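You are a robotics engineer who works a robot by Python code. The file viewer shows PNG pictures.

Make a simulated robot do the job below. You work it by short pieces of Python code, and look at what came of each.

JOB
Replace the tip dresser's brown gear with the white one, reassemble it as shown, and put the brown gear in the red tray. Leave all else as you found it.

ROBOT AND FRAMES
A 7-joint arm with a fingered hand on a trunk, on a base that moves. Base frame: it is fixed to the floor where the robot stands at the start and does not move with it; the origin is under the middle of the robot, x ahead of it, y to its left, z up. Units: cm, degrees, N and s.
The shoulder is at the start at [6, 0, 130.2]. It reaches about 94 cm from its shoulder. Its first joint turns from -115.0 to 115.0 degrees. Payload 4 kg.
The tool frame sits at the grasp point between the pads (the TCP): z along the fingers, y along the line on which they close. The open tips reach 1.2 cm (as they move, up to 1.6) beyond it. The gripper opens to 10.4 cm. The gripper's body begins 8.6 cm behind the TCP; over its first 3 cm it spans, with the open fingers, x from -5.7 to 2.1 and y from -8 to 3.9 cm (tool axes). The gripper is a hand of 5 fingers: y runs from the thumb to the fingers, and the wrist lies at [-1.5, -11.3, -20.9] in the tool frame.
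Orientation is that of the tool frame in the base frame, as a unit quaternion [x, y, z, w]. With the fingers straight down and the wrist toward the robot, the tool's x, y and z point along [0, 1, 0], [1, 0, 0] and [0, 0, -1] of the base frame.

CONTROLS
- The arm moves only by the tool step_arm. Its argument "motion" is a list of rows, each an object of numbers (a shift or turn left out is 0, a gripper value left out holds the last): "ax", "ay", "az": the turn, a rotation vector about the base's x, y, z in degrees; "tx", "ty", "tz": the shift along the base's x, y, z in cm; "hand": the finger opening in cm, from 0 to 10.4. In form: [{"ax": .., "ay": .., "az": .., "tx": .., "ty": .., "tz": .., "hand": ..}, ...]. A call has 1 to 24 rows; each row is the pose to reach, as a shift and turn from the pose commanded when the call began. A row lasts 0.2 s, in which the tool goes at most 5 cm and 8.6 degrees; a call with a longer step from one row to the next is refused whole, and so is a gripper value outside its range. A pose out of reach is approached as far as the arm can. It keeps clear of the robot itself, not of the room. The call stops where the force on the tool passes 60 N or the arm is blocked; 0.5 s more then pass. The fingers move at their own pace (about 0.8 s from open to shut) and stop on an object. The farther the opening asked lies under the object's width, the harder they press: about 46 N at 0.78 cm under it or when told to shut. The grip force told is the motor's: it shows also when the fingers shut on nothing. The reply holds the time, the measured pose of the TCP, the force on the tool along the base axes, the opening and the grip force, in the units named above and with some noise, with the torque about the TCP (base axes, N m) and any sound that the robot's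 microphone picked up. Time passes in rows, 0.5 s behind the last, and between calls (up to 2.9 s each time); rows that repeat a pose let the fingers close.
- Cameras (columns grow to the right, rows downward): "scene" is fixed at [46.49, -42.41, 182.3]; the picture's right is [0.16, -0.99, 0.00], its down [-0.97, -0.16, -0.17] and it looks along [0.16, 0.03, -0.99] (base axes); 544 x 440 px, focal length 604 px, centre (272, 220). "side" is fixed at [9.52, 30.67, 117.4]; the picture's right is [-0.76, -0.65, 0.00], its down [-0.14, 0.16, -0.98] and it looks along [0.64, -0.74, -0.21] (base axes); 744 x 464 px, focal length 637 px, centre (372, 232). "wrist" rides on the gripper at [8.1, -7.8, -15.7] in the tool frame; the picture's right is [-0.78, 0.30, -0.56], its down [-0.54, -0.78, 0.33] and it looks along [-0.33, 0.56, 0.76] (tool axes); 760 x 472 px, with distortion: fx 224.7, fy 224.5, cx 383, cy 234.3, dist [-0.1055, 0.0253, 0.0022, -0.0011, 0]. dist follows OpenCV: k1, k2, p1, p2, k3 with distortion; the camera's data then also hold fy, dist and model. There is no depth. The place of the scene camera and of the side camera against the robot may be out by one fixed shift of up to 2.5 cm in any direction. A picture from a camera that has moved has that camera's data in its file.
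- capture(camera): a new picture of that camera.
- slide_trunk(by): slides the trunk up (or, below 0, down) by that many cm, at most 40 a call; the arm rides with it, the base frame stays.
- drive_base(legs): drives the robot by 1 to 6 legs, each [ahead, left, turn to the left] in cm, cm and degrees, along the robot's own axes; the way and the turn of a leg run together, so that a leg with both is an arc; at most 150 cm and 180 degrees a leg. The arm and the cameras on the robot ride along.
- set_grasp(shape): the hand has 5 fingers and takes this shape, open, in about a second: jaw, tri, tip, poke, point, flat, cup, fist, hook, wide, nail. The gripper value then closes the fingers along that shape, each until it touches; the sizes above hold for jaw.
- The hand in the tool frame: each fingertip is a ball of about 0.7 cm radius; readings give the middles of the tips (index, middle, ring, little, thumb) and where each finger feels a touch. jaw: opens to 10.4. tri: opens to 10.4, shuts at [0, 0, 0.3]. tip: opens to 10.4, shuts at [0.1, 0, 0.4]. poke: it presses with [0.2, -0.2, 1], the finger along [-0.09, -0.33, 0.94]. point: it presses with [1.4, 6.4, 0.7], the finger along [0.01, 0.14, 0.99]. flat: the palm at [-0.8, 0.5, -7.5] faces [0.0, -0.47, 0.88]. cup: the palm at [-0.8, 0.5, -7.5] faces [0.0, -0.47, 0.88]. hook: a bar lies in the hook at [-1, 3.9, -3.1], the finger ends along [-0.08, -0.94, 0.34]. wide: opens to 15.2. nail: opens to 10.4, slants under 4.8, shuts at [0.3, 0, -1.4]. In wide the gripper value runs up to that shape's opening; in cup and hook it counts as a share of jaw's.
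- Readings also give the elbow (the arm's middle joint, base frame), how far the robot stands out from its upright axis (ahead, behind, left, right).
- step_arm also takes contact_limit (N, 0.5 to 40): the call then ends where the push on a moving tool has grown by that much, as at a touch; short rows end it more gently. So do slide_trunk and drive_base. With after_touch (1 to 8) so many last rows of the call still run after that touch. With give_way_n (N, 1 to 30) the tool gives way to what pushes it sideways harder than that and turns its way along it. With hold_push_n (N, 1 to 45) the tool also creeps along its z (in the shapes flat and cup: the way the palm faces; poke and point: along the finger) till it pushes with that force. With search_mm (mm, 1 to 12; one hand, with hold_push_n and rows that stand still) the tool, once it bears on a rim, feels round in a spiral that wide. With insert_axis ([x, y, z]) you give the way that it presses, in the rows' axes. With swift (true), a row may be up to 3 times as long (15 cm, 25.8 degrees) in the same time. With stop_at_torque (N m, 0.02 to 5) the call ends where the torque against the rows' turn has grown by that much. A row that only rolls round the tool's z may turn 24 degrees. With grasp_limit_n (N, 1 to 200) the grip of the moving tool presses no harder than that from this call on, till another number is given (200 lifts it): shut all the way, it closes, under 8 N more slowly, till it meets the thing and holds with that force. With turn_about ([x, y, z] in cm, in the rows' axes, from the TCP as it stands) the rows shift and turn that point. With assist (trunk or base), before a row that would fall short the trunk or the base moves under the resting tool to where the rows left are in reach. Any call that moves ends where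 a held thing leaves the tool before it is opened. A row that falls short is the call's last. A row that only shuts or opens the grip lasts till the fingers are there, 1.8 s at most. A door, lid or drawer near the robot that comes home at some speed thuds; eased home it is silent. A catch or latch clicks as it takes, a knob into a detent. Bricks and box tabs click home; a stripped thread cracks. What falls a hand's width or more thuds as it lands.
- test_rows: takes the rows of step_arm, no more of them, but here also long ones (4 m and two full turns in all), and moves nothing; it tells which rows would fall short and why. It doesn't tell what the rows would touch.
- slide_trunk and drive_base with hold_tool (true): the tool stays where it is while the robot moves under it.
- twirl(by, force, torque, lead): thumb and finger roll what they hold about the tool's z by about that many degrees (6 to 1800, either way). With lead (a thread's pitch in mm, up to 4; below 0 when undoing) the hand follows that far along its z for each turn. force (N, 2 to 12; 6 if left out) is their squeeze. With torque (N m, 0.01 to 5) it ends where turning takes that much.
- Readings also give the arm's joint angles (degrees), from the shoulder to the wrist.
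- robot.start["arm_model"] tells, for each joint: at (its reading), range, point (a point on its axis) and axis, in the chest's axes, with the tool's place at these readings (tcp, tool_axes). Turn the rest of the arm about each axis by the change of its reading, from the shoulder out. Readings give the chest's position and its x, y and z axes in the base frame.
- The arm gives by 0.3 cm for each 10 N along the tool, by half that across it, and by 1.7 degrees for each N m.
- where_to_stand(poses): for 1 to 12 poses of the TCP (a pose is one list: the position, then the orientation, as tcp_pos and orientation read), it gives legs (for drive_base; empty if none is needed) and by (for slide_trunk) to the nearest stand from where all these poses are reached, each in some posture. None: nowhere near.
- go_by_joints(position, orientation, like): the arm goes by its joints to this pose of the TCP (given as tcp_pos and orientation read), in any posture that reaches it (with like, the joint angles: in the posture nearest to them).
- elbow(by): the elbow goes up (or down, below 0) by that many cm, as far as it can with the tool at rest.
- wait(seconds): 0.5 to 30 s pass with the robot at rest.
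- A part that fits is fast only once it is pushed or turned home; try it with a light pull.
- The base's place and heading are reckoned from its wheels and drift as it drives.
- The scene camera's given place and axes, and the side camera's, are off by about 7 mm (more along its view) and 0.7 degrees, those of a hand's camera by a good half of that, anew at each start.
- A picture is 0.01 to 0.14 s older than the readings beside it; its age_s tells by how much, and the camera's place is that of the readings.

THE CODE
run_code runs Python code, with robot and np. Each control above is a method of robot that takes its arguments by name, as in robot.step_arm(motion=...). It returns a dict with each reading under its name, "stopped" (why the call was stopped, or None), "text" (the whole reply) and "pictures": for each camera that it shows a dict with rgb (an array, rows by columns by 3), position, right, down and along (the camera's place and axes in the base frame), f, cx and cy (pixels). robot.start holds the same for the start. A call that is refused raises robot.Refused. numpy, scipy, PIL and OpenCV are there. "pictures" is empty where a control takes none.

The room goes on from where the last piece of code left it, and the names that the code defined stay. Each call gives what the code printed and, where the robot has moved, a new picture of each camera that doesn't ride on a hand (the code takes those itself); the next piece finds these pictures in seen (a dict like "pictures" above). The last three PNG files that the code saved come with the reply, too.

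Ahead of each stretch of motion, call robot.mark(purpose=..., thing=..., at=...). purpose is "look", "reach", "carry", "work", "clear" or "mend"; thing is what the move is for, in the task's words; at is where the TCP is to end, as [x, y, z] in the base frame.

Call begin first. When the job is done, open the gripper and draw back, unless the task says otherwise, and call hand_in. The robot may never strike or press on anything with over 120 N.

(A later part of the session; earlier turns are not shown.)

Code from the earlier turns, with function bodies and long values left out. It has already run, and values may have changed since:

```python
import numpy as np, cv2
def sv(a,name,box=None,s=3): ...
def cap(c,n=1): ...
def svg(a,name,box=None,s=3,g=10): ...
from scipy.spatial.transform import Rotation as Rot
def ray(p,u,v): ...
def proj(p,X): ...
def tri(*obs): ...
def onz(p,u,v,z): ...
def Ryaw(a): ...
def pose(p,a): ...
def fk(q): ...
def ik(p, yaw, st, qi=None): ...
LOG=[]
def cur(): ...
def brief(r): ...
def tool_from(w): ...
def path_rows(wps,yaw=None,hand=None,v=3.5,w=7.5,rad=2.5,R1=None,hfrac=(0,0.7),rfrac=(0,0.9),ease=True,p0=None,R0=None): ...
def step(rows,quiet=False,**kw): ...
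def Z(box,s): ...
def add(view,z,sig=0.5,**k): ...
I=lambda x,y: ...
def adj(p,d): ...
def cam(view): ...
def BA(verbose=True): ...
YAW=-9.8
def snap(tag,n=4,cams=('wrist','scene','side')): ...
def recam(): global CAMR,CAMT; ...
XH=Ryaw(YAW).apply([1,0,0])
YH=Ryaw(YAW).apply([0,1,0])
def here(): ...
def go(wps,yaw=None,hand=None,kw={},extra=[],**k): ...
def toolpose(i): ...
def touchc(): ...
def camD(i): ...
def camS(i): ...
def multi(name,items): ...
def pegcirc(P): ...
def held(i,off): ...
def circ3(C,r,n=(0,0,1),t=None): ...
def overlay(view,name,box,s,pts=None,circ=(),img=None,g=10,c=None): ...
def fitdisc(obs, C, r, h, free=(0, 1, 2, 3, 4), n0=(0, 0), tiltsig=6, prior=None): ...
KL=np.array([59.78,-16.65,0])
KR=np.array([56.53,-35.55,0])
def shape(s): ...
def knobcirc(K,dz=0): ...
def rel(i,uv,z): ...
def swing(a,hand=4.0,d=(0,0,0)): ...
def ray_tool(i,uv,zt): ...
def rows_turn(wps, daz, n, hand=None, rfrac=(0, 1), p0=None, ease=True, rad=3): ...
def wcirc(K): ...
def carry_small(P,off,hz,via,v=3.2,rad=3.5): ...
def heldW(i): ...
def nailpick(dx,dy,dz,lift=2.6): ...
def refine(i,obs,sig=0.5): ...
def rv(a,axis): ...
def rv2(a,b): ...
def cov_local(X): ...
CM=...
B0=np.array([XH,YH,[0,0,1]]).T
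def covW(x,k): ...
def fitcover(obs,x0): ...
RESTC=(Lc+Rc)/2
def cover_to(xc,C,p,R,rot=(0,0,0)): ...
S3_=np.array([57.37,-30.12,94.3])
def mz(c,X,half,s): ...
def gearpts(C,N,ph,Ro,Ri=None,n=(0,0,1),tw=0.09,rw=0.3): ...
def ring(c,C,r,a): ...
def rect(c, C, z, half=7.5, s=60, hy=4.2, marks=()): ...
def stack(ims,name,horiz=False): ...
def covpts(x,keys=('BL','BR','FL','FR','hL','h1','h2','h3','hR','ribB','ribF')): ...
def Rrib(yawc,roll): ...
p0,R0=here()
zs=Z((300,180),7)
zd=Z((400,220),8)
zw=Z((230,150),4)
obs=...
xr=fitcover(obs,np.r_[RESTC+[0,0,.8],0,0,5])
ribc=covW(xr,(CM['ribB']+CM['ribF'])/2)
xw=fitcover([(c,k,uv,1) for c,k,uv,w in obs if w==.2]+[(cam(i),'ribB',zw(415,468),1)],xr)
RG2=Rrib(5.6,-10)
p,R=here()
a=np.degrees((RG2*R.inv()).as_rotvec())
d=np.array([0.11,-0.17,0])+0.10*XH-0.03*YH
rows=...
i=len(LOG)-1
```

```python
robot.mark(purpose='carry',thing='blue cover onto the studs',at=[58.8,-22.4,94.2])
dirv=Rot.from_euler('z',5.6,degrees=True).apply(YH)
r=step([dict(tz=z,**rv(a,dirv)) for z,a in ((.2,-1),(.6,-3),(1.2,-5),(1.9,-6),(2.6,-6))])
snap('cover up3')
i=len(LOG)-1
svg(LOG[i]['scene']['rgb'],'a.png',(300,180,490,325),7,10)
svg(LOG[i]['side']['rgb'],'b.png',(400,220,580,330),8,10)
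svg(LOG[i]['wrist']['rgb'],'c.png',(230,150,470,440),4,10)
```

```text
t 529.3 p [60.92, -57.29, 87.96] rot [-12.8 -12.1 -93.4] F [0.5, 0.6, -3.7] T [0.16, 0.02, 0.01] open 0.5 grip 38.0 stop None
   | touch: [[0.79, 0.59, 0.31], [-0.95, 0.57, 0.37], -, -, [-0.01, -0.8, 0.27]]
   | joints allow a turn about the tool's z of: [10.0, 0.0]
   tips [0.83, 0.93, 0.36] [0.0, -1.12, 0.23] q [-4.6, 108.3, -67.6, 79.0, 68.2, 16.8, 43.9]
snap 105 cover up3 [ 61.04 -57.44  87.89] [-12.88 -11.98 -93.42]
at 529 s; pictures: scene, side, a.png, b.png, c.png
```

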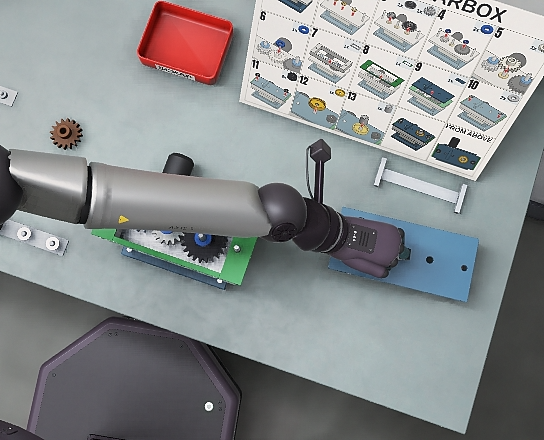

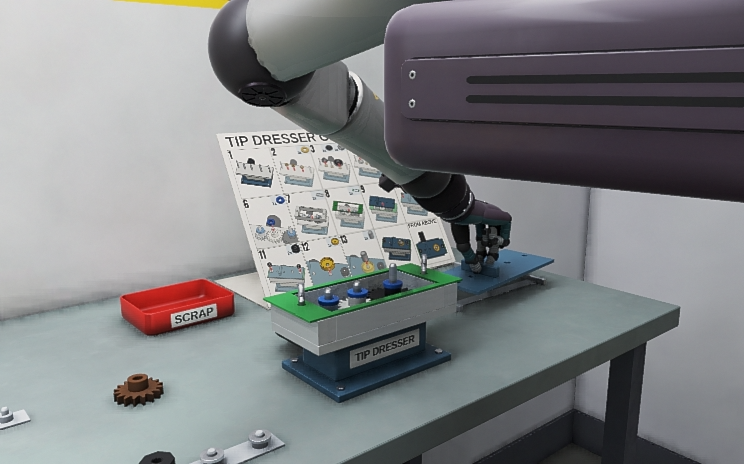

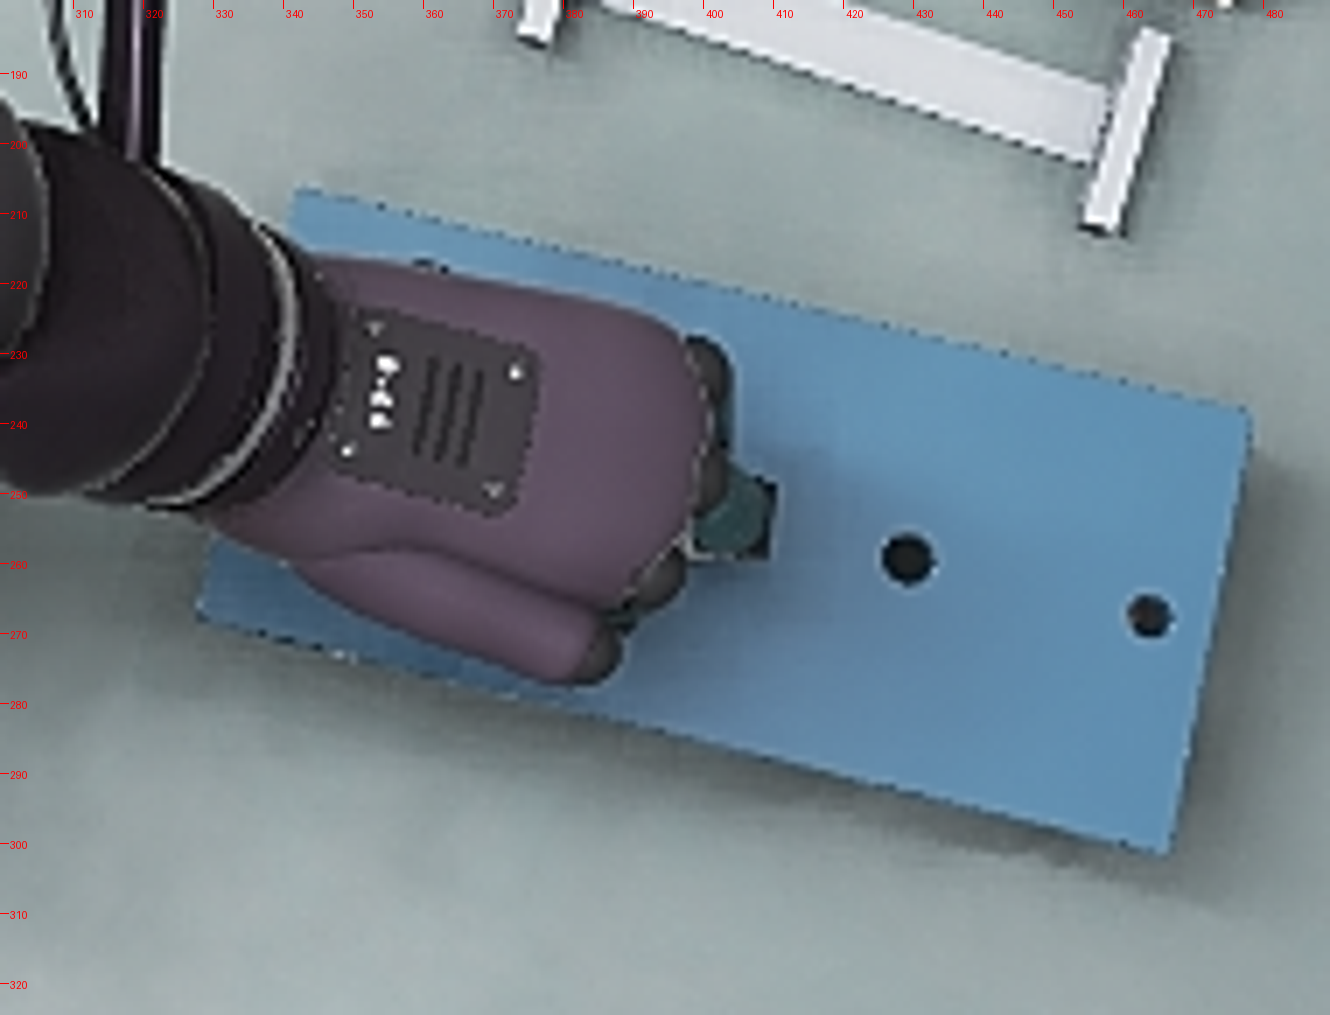

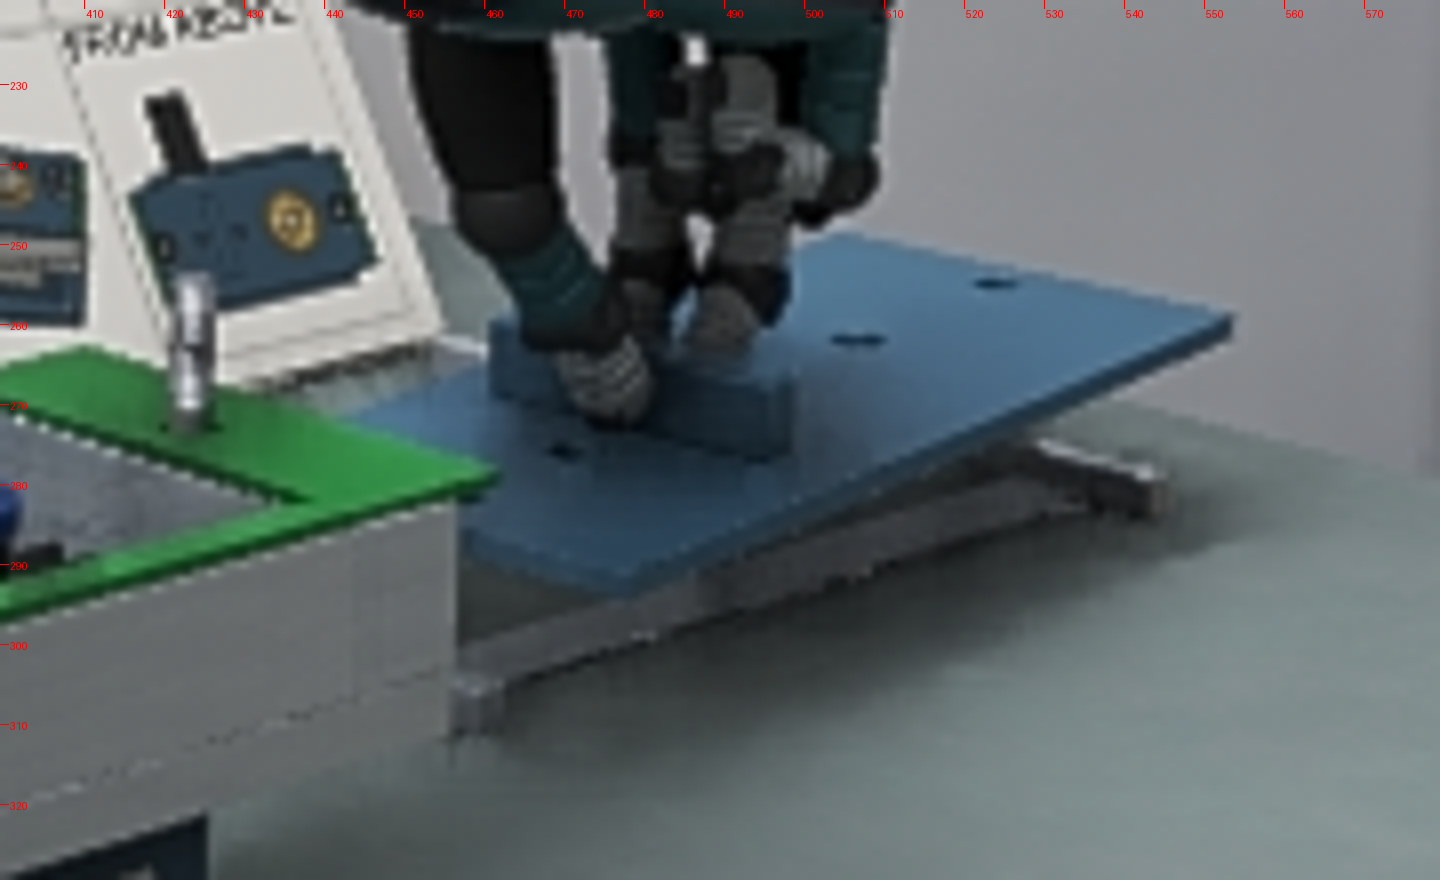

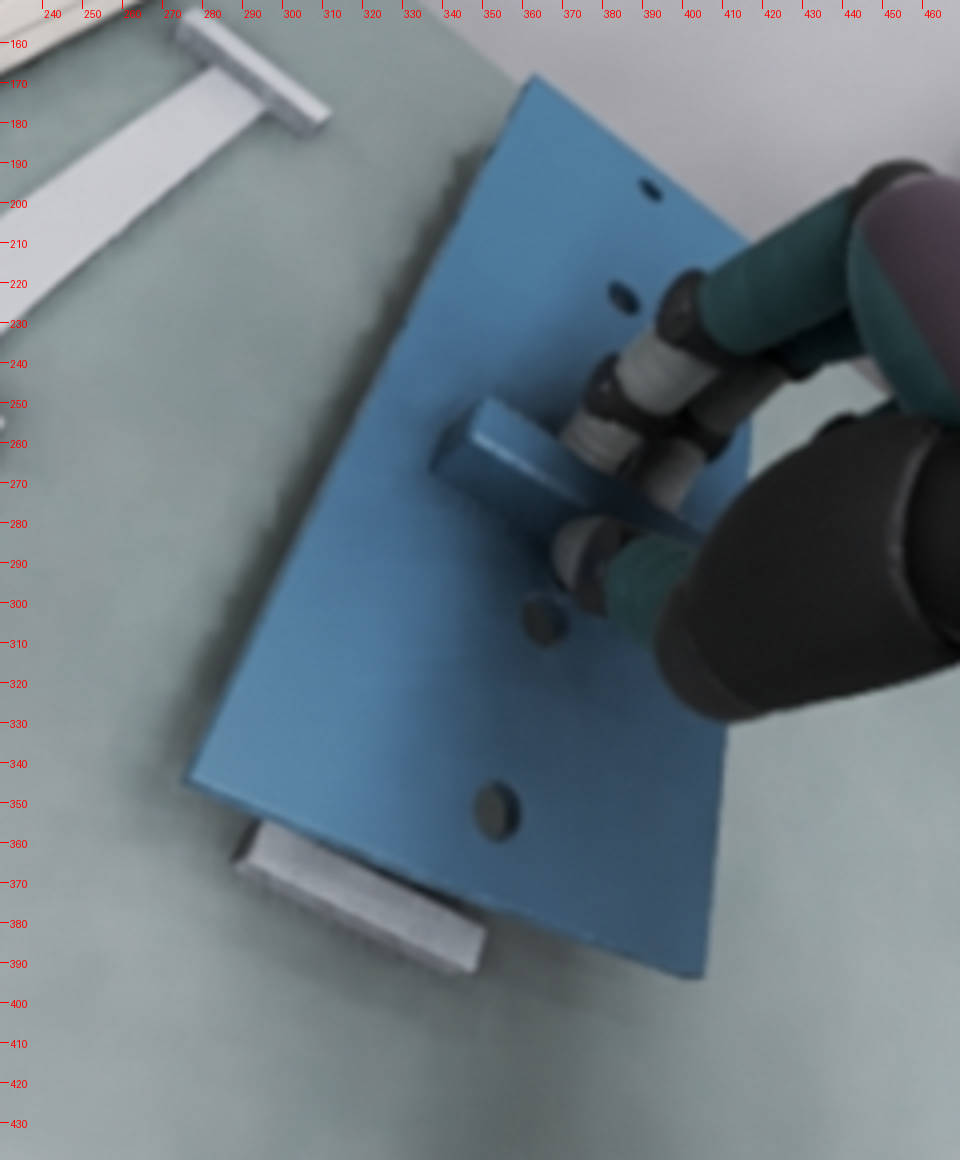

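```python
zs=Z((300,180),7);zd=Z((400,220),8);zw=Z((230,150),4)
i=105
obs=[(camS(i),'BL',zs(297,187),1),(camS(i),'BR',zs(1254,410),1),(camS(i),'FR',zs(1169,855),1),(camS(i),'FL',zs(195,614),1),(camS(i),'hR',zs(1150,616),1),(camS(i),'h3',zs(908,559),1),
(camD(i),'FL',zd(622,577),1),(camD(i),'FR',zd(1235,315),1),(camD(i),'hR',zd(995,284),.7),(camD(i),'h3',zd(858,341),.7),(camD(i),'BR',zd(838,231),.7),(camD(i),'h1',zd(567,451),.7),
(cam(i),'BL',zw(190,774),.2),(cam(i),'BR',zw(535,73),.2),(cam(i),'FL',zw(704,977),.2),(cam(i),'hL',zw(497,811),.2),(cam(i),'h1',zw(545,622),.2),(cam(i),'h3',zw(624,297),.2),(cam(i),'hR',zw(651,189),.2)]
xc=fitcover(obs,np.r_[RESTC+[0,0,3],0,0,5])
p,R=here();print('cover in tool',R.inv().apply(xc[:3]-p))
CT=np.array([(KL[0]+KR[0])/2,(KL[1]+KR[1])/2,0]);print(CT,KL,KR)
pt,Rt=cover_to(xc,CT+[0,0,96.0],p,R);print(pt,np.degrees((Rt*Ryaw(0).inv()).as_rotvec()))
wps=[[60.8,-56,99.8],[pt[0]+0.2,pt[1]-1.5,99.8],pt]
rows=path_rows(wps,R1=Rt,p0=p,R0=R,v=3.0,rad=5);print(len(rows),robot.test_rows(motion=rows)['text'])
P=np.array([[x['tx'],x['ty'],x['tz']] for x in rows])+p;print(P.round(1))
```

```text
cover [ 60.74 -61.03  86.45] rot about XH,YH,z [-0.6 -2.1  4.9] res [ 0.2 -0.4  0.3  0.2  0.1 -0.3  0.3 -0.   0.1 -0.3 -0.3  0.   0.3 -0.2  0.   0.   0.1  0.   0.  -0.   0.3 -0.1  0.5  0.1 -0.   0.6  0.1  0.2 -0.3
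  0.5 -0.1  0.3 -0.1  0.5  0.1  0.6 -0.   0.4]
cover in tool [0.02 3.14 2.41]
[ 58.16 -26.1    0.  ] [ 59.78 -16.65   0.  ] [ 56.53 -35.55   0.  ]
[ 58.71 -22.53  97.61] [-12.03  -9.65 -98.36]
20 every row is in reach
fingertips at the last pose, as now bent (base frame): [[59.3, -23.6, 97.3], [57.6, -23.4, 97.3], [56.6, -20.1, 103.6], [55.4, -19.7, 104.1], [58.8, -21.5, 97.0]]
[[ 61.  -57.2  89.2]
 [ 60.9 -57.   90.8]
 [ 60.9 -56.8  92.6]
 [ 60.9 -56.6  94.7]
 [ 60.8 -56.1  96.9]
 [ 60.7 -54.6  98.8]
 [ 60.6 -52.2  99.7]
 [ 60.4 -49.5  99.8]
 [ 60.3 -46.8  99.8]
 [ 60.1 -44.   99.8]
 [ 59.9 -41.2  99.8]
 [ 59.8 -38.5  99.8]
 [ 59.6 -35.8  99.8]
 [ 59.5 -33.2  99.8]
 [ 59.3 -30.8  99.8]
 [ 59.2 -28.5  99.8]
 [ 59.  -26.4  99.7]
 [ 58.9 -24.6  99.4]
 [ 58.8 -23.2  98.7]
 [ 58.7 -22.5  97.6]]
at 529 s; pictures: scene, side
```

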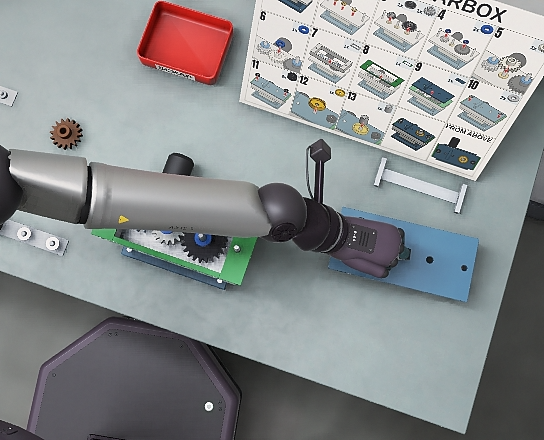

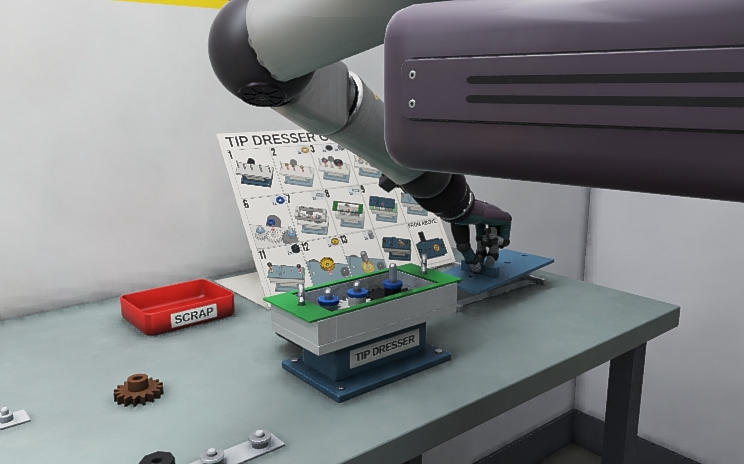

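```python
wps[-1]=pt+[0,0,0.25]
r=go(wps,R1=Rt,v=3.0,rad=5)
snap('cover hover',n=8)
i=len(LOG)-1
xg=np.r_[CT+[0,0,96.25],0,0,0]
overlay(None,'a.png',(80,150,280,305),7,covpts(xg),c=camS(i))
overlay(None,'b.png',(250,220,480,330),8,covpts(xg),c=camD(i))
overlay(None,'c.png',(250,150,450,420),5,covpts(xg),c=cam(i))
```

```text
t 534.1 p [58.64, -22.37, 97.73] rot [-11.9  -9.9 -98.4] F [-0.6, 0.0, -3.3] T [0.16, 0.01, 0.0] open 0.54 grip 38.4 stop None
   | touch: [[0.84, 0.43, 0.24], [-0.8, 0.58, 0.3], -, -, [-0.03, -0.68, 0.33]]
   | joints allow a turn about the tool's z of: [130.0, -40.0]
   tips [0.83, 0.93, 0.36] [0.0, -1.12, 0.23] q [-63.9, 99.7, -70.0, 109.6, 55.9, 49.5, 74.7]
snap 106 cover hover [ 58.56 -22.47  97.74] [-11.81  -9.78 -98.38]
at 534 s; pictures: scene, side, a.png, b.png, c.png
```

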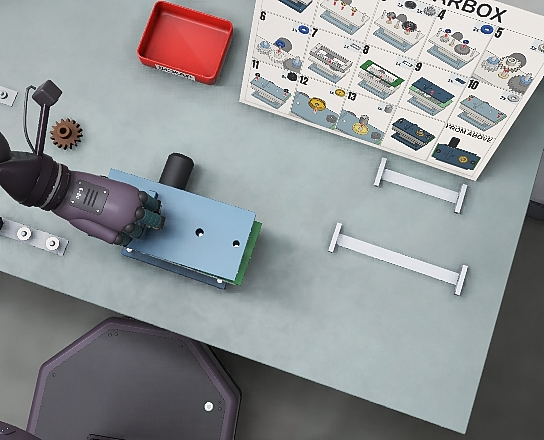

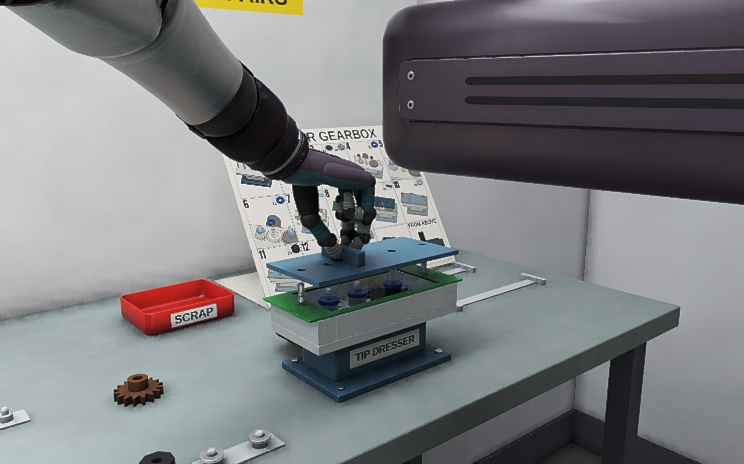

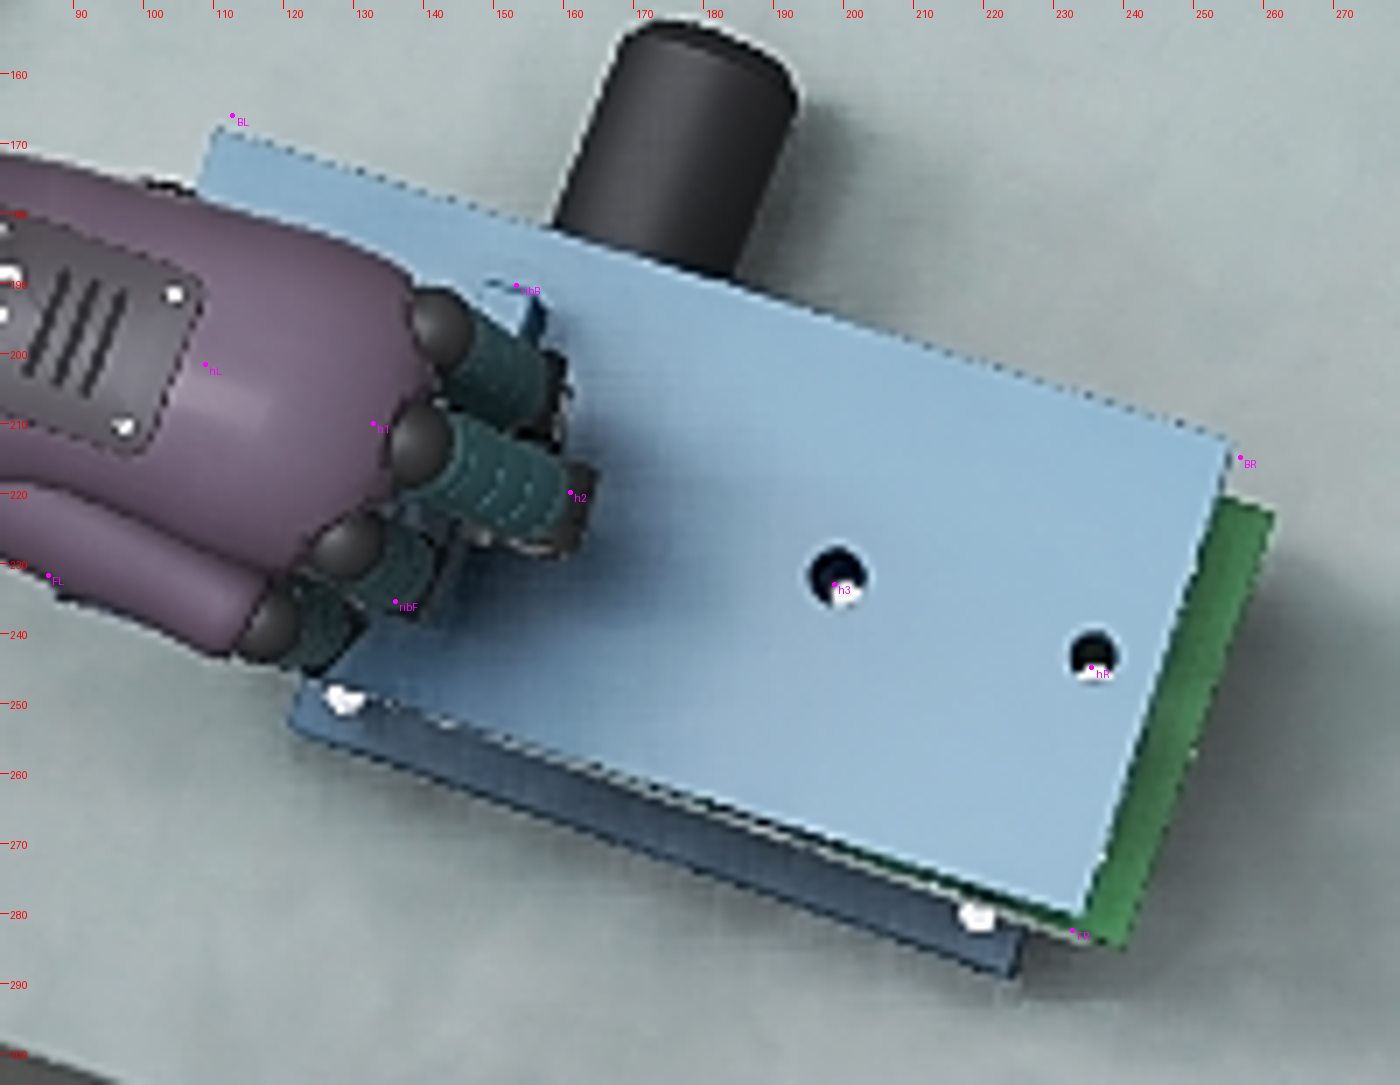

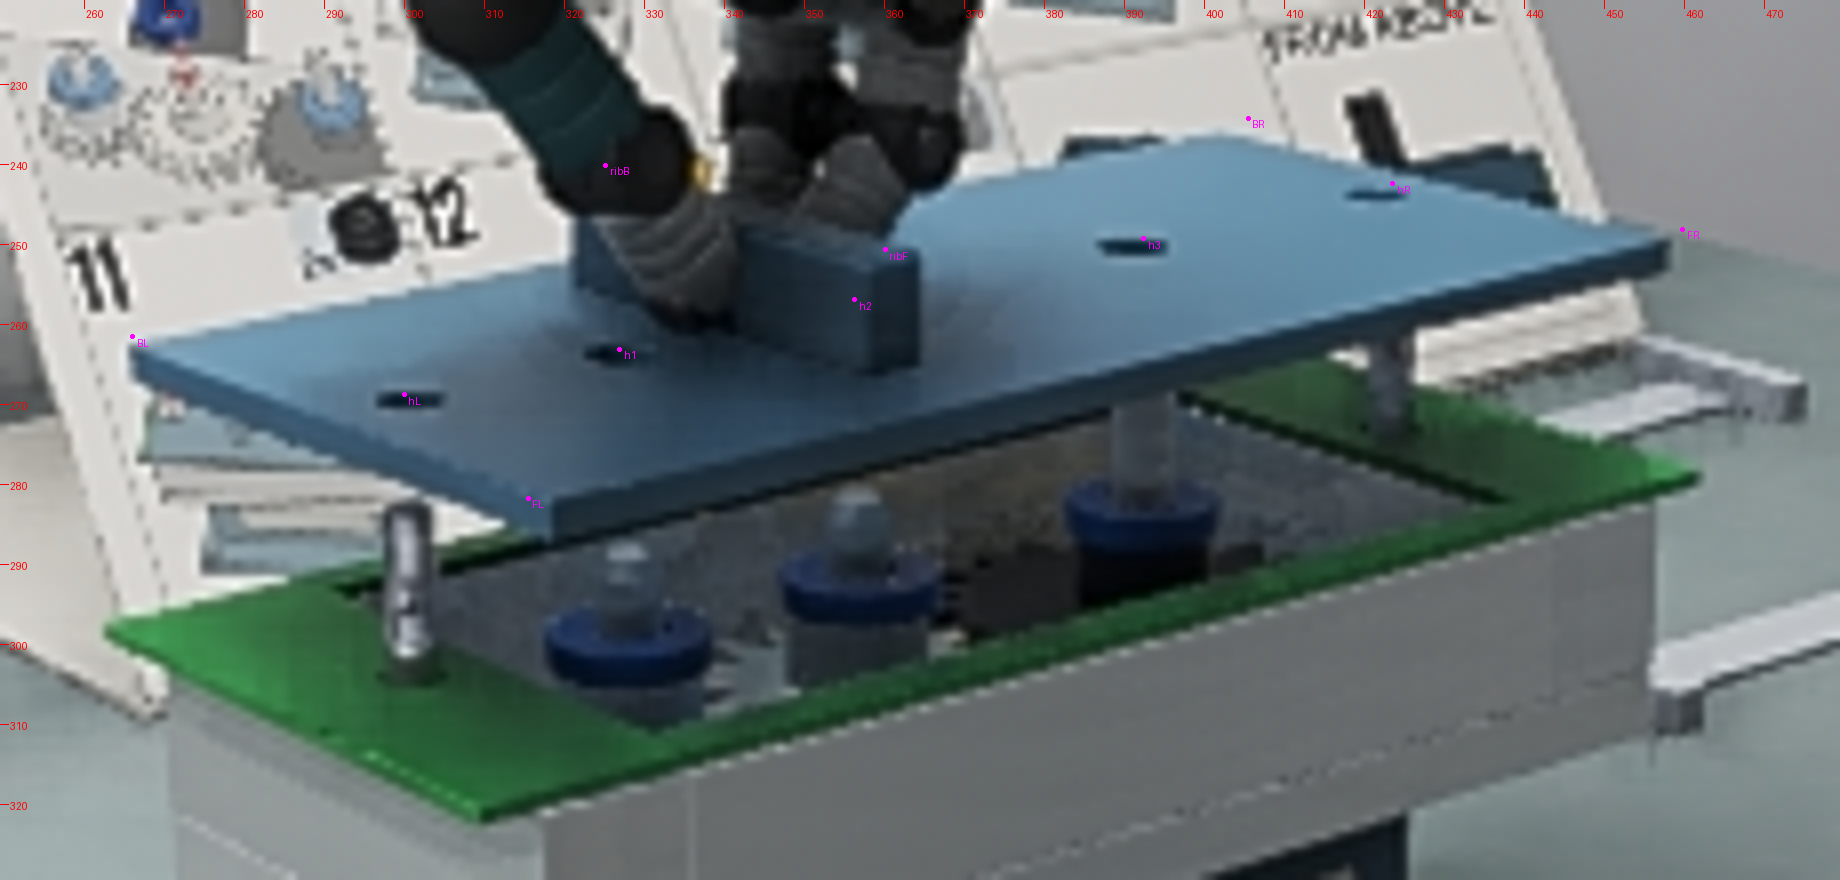

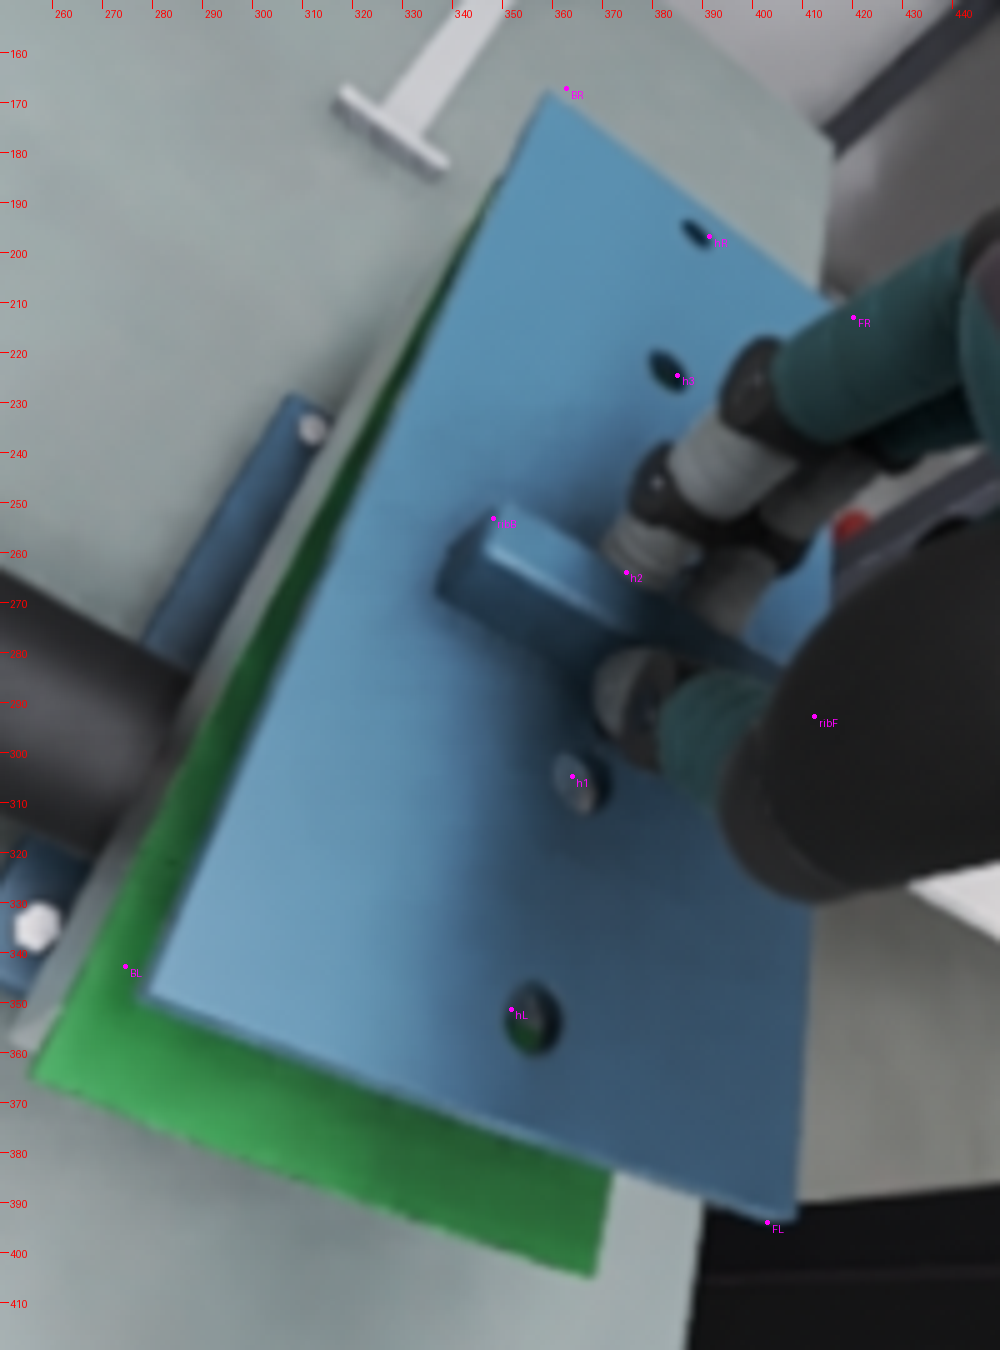

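```python
zs=Z((80,150),7);zd=Z((250,220),8);zw=Z((250,150),5)
i=106
obs=[(camS(i),'BL',zs(216,125),1),(camS(i),'BR',zs(1235,441),1),(camS(i),'FR',zs(1081,915),1),(camS(i),'hR',zs(1094,655),1.5),(camS(i),'h3',zs(838,576),1.5),
(camD(i),'FL',zd(552,502),1),(camD(i),'FR',zd(1670,241),1),(camD(i),'hR',zd(1377,194),1),(camD(i),'h3',zd(1132,246),1),(camD(i),'BR',zd(1225,133),.7),(camD(i),'hL',zd(410,400),1),(camD(i),'BL',zd(130,346),1),
(cam(i),'BL',zw(149,993),.3),(cam(i),'BR',zw(547,89),.3),(cam(i),'FL',zw(797,1220),.3),(cam(i),'hL',zw(533,1018),.3),(cam(i),'h1',zw(583,783),.3),(cam(i),'h3',zw(669,371),.3),(cam(i),'hR',zw(697,234),.3)]
xc=fitcover(obs,xg)
for k,s in (('hL',KL),('hR',KR),('h3',S3_)):
    d=covW(xc,k)-np.array([s[0],s[1],0]);print(k,'along',round(d@XH,2),'across',round(d@YH,2),'z',d[2].round(2))
kl=np.array([KL[0],KL[1],94.68]);kr=np.array([KR[0],KR[1],94.68])
def studc(k): return [(k,.4),(k-[0,0,2.58],.4)]
multi('a.png',[(camS(86),kl,10,22,{'k':kl},studc(kl)),(camS(86),kr,10,22,{'k':kr},studc(kr)),(camD(86),kl-[0,0,1],16,14,{'k':kl},studc(kl)),(camD(86),kr-[0,0,1],16,14,{'k':kr},studc(kr))])
```

```text
cover [ 58.18 -26.04  96.13] rot about XH,YH,z [0.1 0.7 1.8] res [ 0.1  0.4  0.1 -0.2  0.4  0.1  0.2 -0.3 -0.7  0.4 -0.3 -0.2 -0.  -0.3 -0.1  0.1  0.4  0.2 -0.1 -0.1  0.4 -0.1  0.2 -0.4 -0.3  0.2  0.   0.1 -0.6
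  0.  -0.3  0.1 -0.2  0.1 -0.1  0.4 -0.2  0.1]
hL along 0.06 across -0.27 z 96.26
hR along 0.07 across 0.34 z 96.01
h3 along 0.06 across 0.17 z 96.08
at 534 s; pictures: a.png
```

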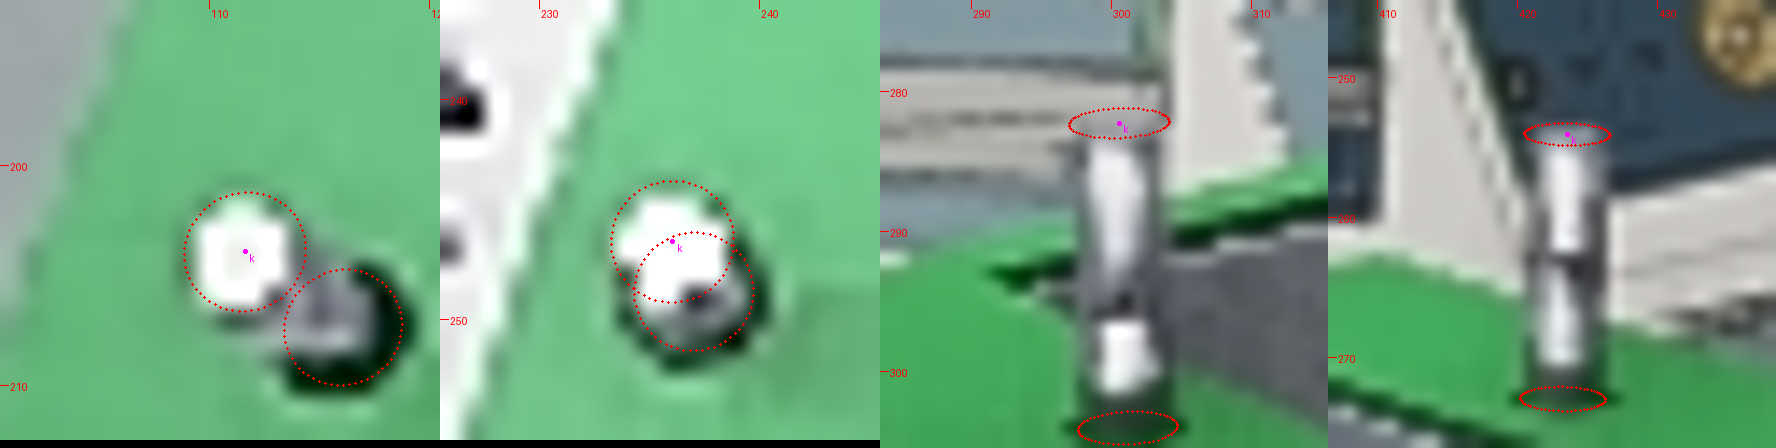

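```python
def covmove(xc,i,z,rot=(0,0.7,0),sh=(0,0),fr=((.4,.3),(.8,.7),(1,1)),**kw):
    p,R=here();pt,Rt=cover_to(xc,CT+[0,0,z]+sh[0]*XH+sh[1]*YH,p,R,rot)
    d=pt-p;a=np.degrees((Rt*R.inv()).as_rotvec());print('d',d,'a',a)
    return step([dict(tx=d[0]*f,ty=d[1]*f,tz=d[2]*g,ax=a[0]*f,ay=a[1]*f,az=a[2]*f) for f,g in fr],**kw)
r=covmove(xc,106,95.58,sh=(0,-0.02))
snap('cover hover2',n=8)
i=len(LOG)-1
xg=np.r_[CT+[0,0,95.58],B0@np.array([0,0.7,0])]
def covcirc(x): 
    n=Rot.from_rotvec(np.radians(x[3:])).apply([0,0,1])
    return [circ3(covW(x,k),r,n) for k,r in (('hL',.52),('hR',.52),('h3',.62),('h1',.62))]
overlay(None,'a.png',(100,160,270,295),9,covpts(xg),covcirc(xg),c=camS(i))
overlay(None,'b.png',(250,220,480,330),8,covpts(xg),c=camD(i))
overlay(None,'c.png',(250,150,450,420),5,covpts(xg),covcirc(xg),c=cam(i))
```

```text
d [ 0.07 -0.07 -0.56] a [-0.04 -0.09 -1.83]
t 535.6 p [58.74, -22.43, 97.06] rot [ -12.2   -9.8 -100.3] F [0.0, -0.9, -4.4] T [0.15, -0.03, -0.01] open 0.46 grip 38.1 stop None
   | touch: [[0.95, 0.49, 0.27], [-0.92, 0.54, 0.32], -, -, [0.02, -0.64, 0.26]]
   | joints allow a turn about the tool's z of: [130.0, -40.0]
   tips [0.9, 0.97, 0.37] [0.0, -1.12, 0.23] q [-62.9, 100.6, -70.0, 107.9, 55.4, 51.2, 76.9]
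snap 107 cover hover2 [ 58.75 -22.57  97.22] [ -12.16   -9.69 -100.41]
at 536 s; pictures: scene, side, a.png, b.png, c.png
```

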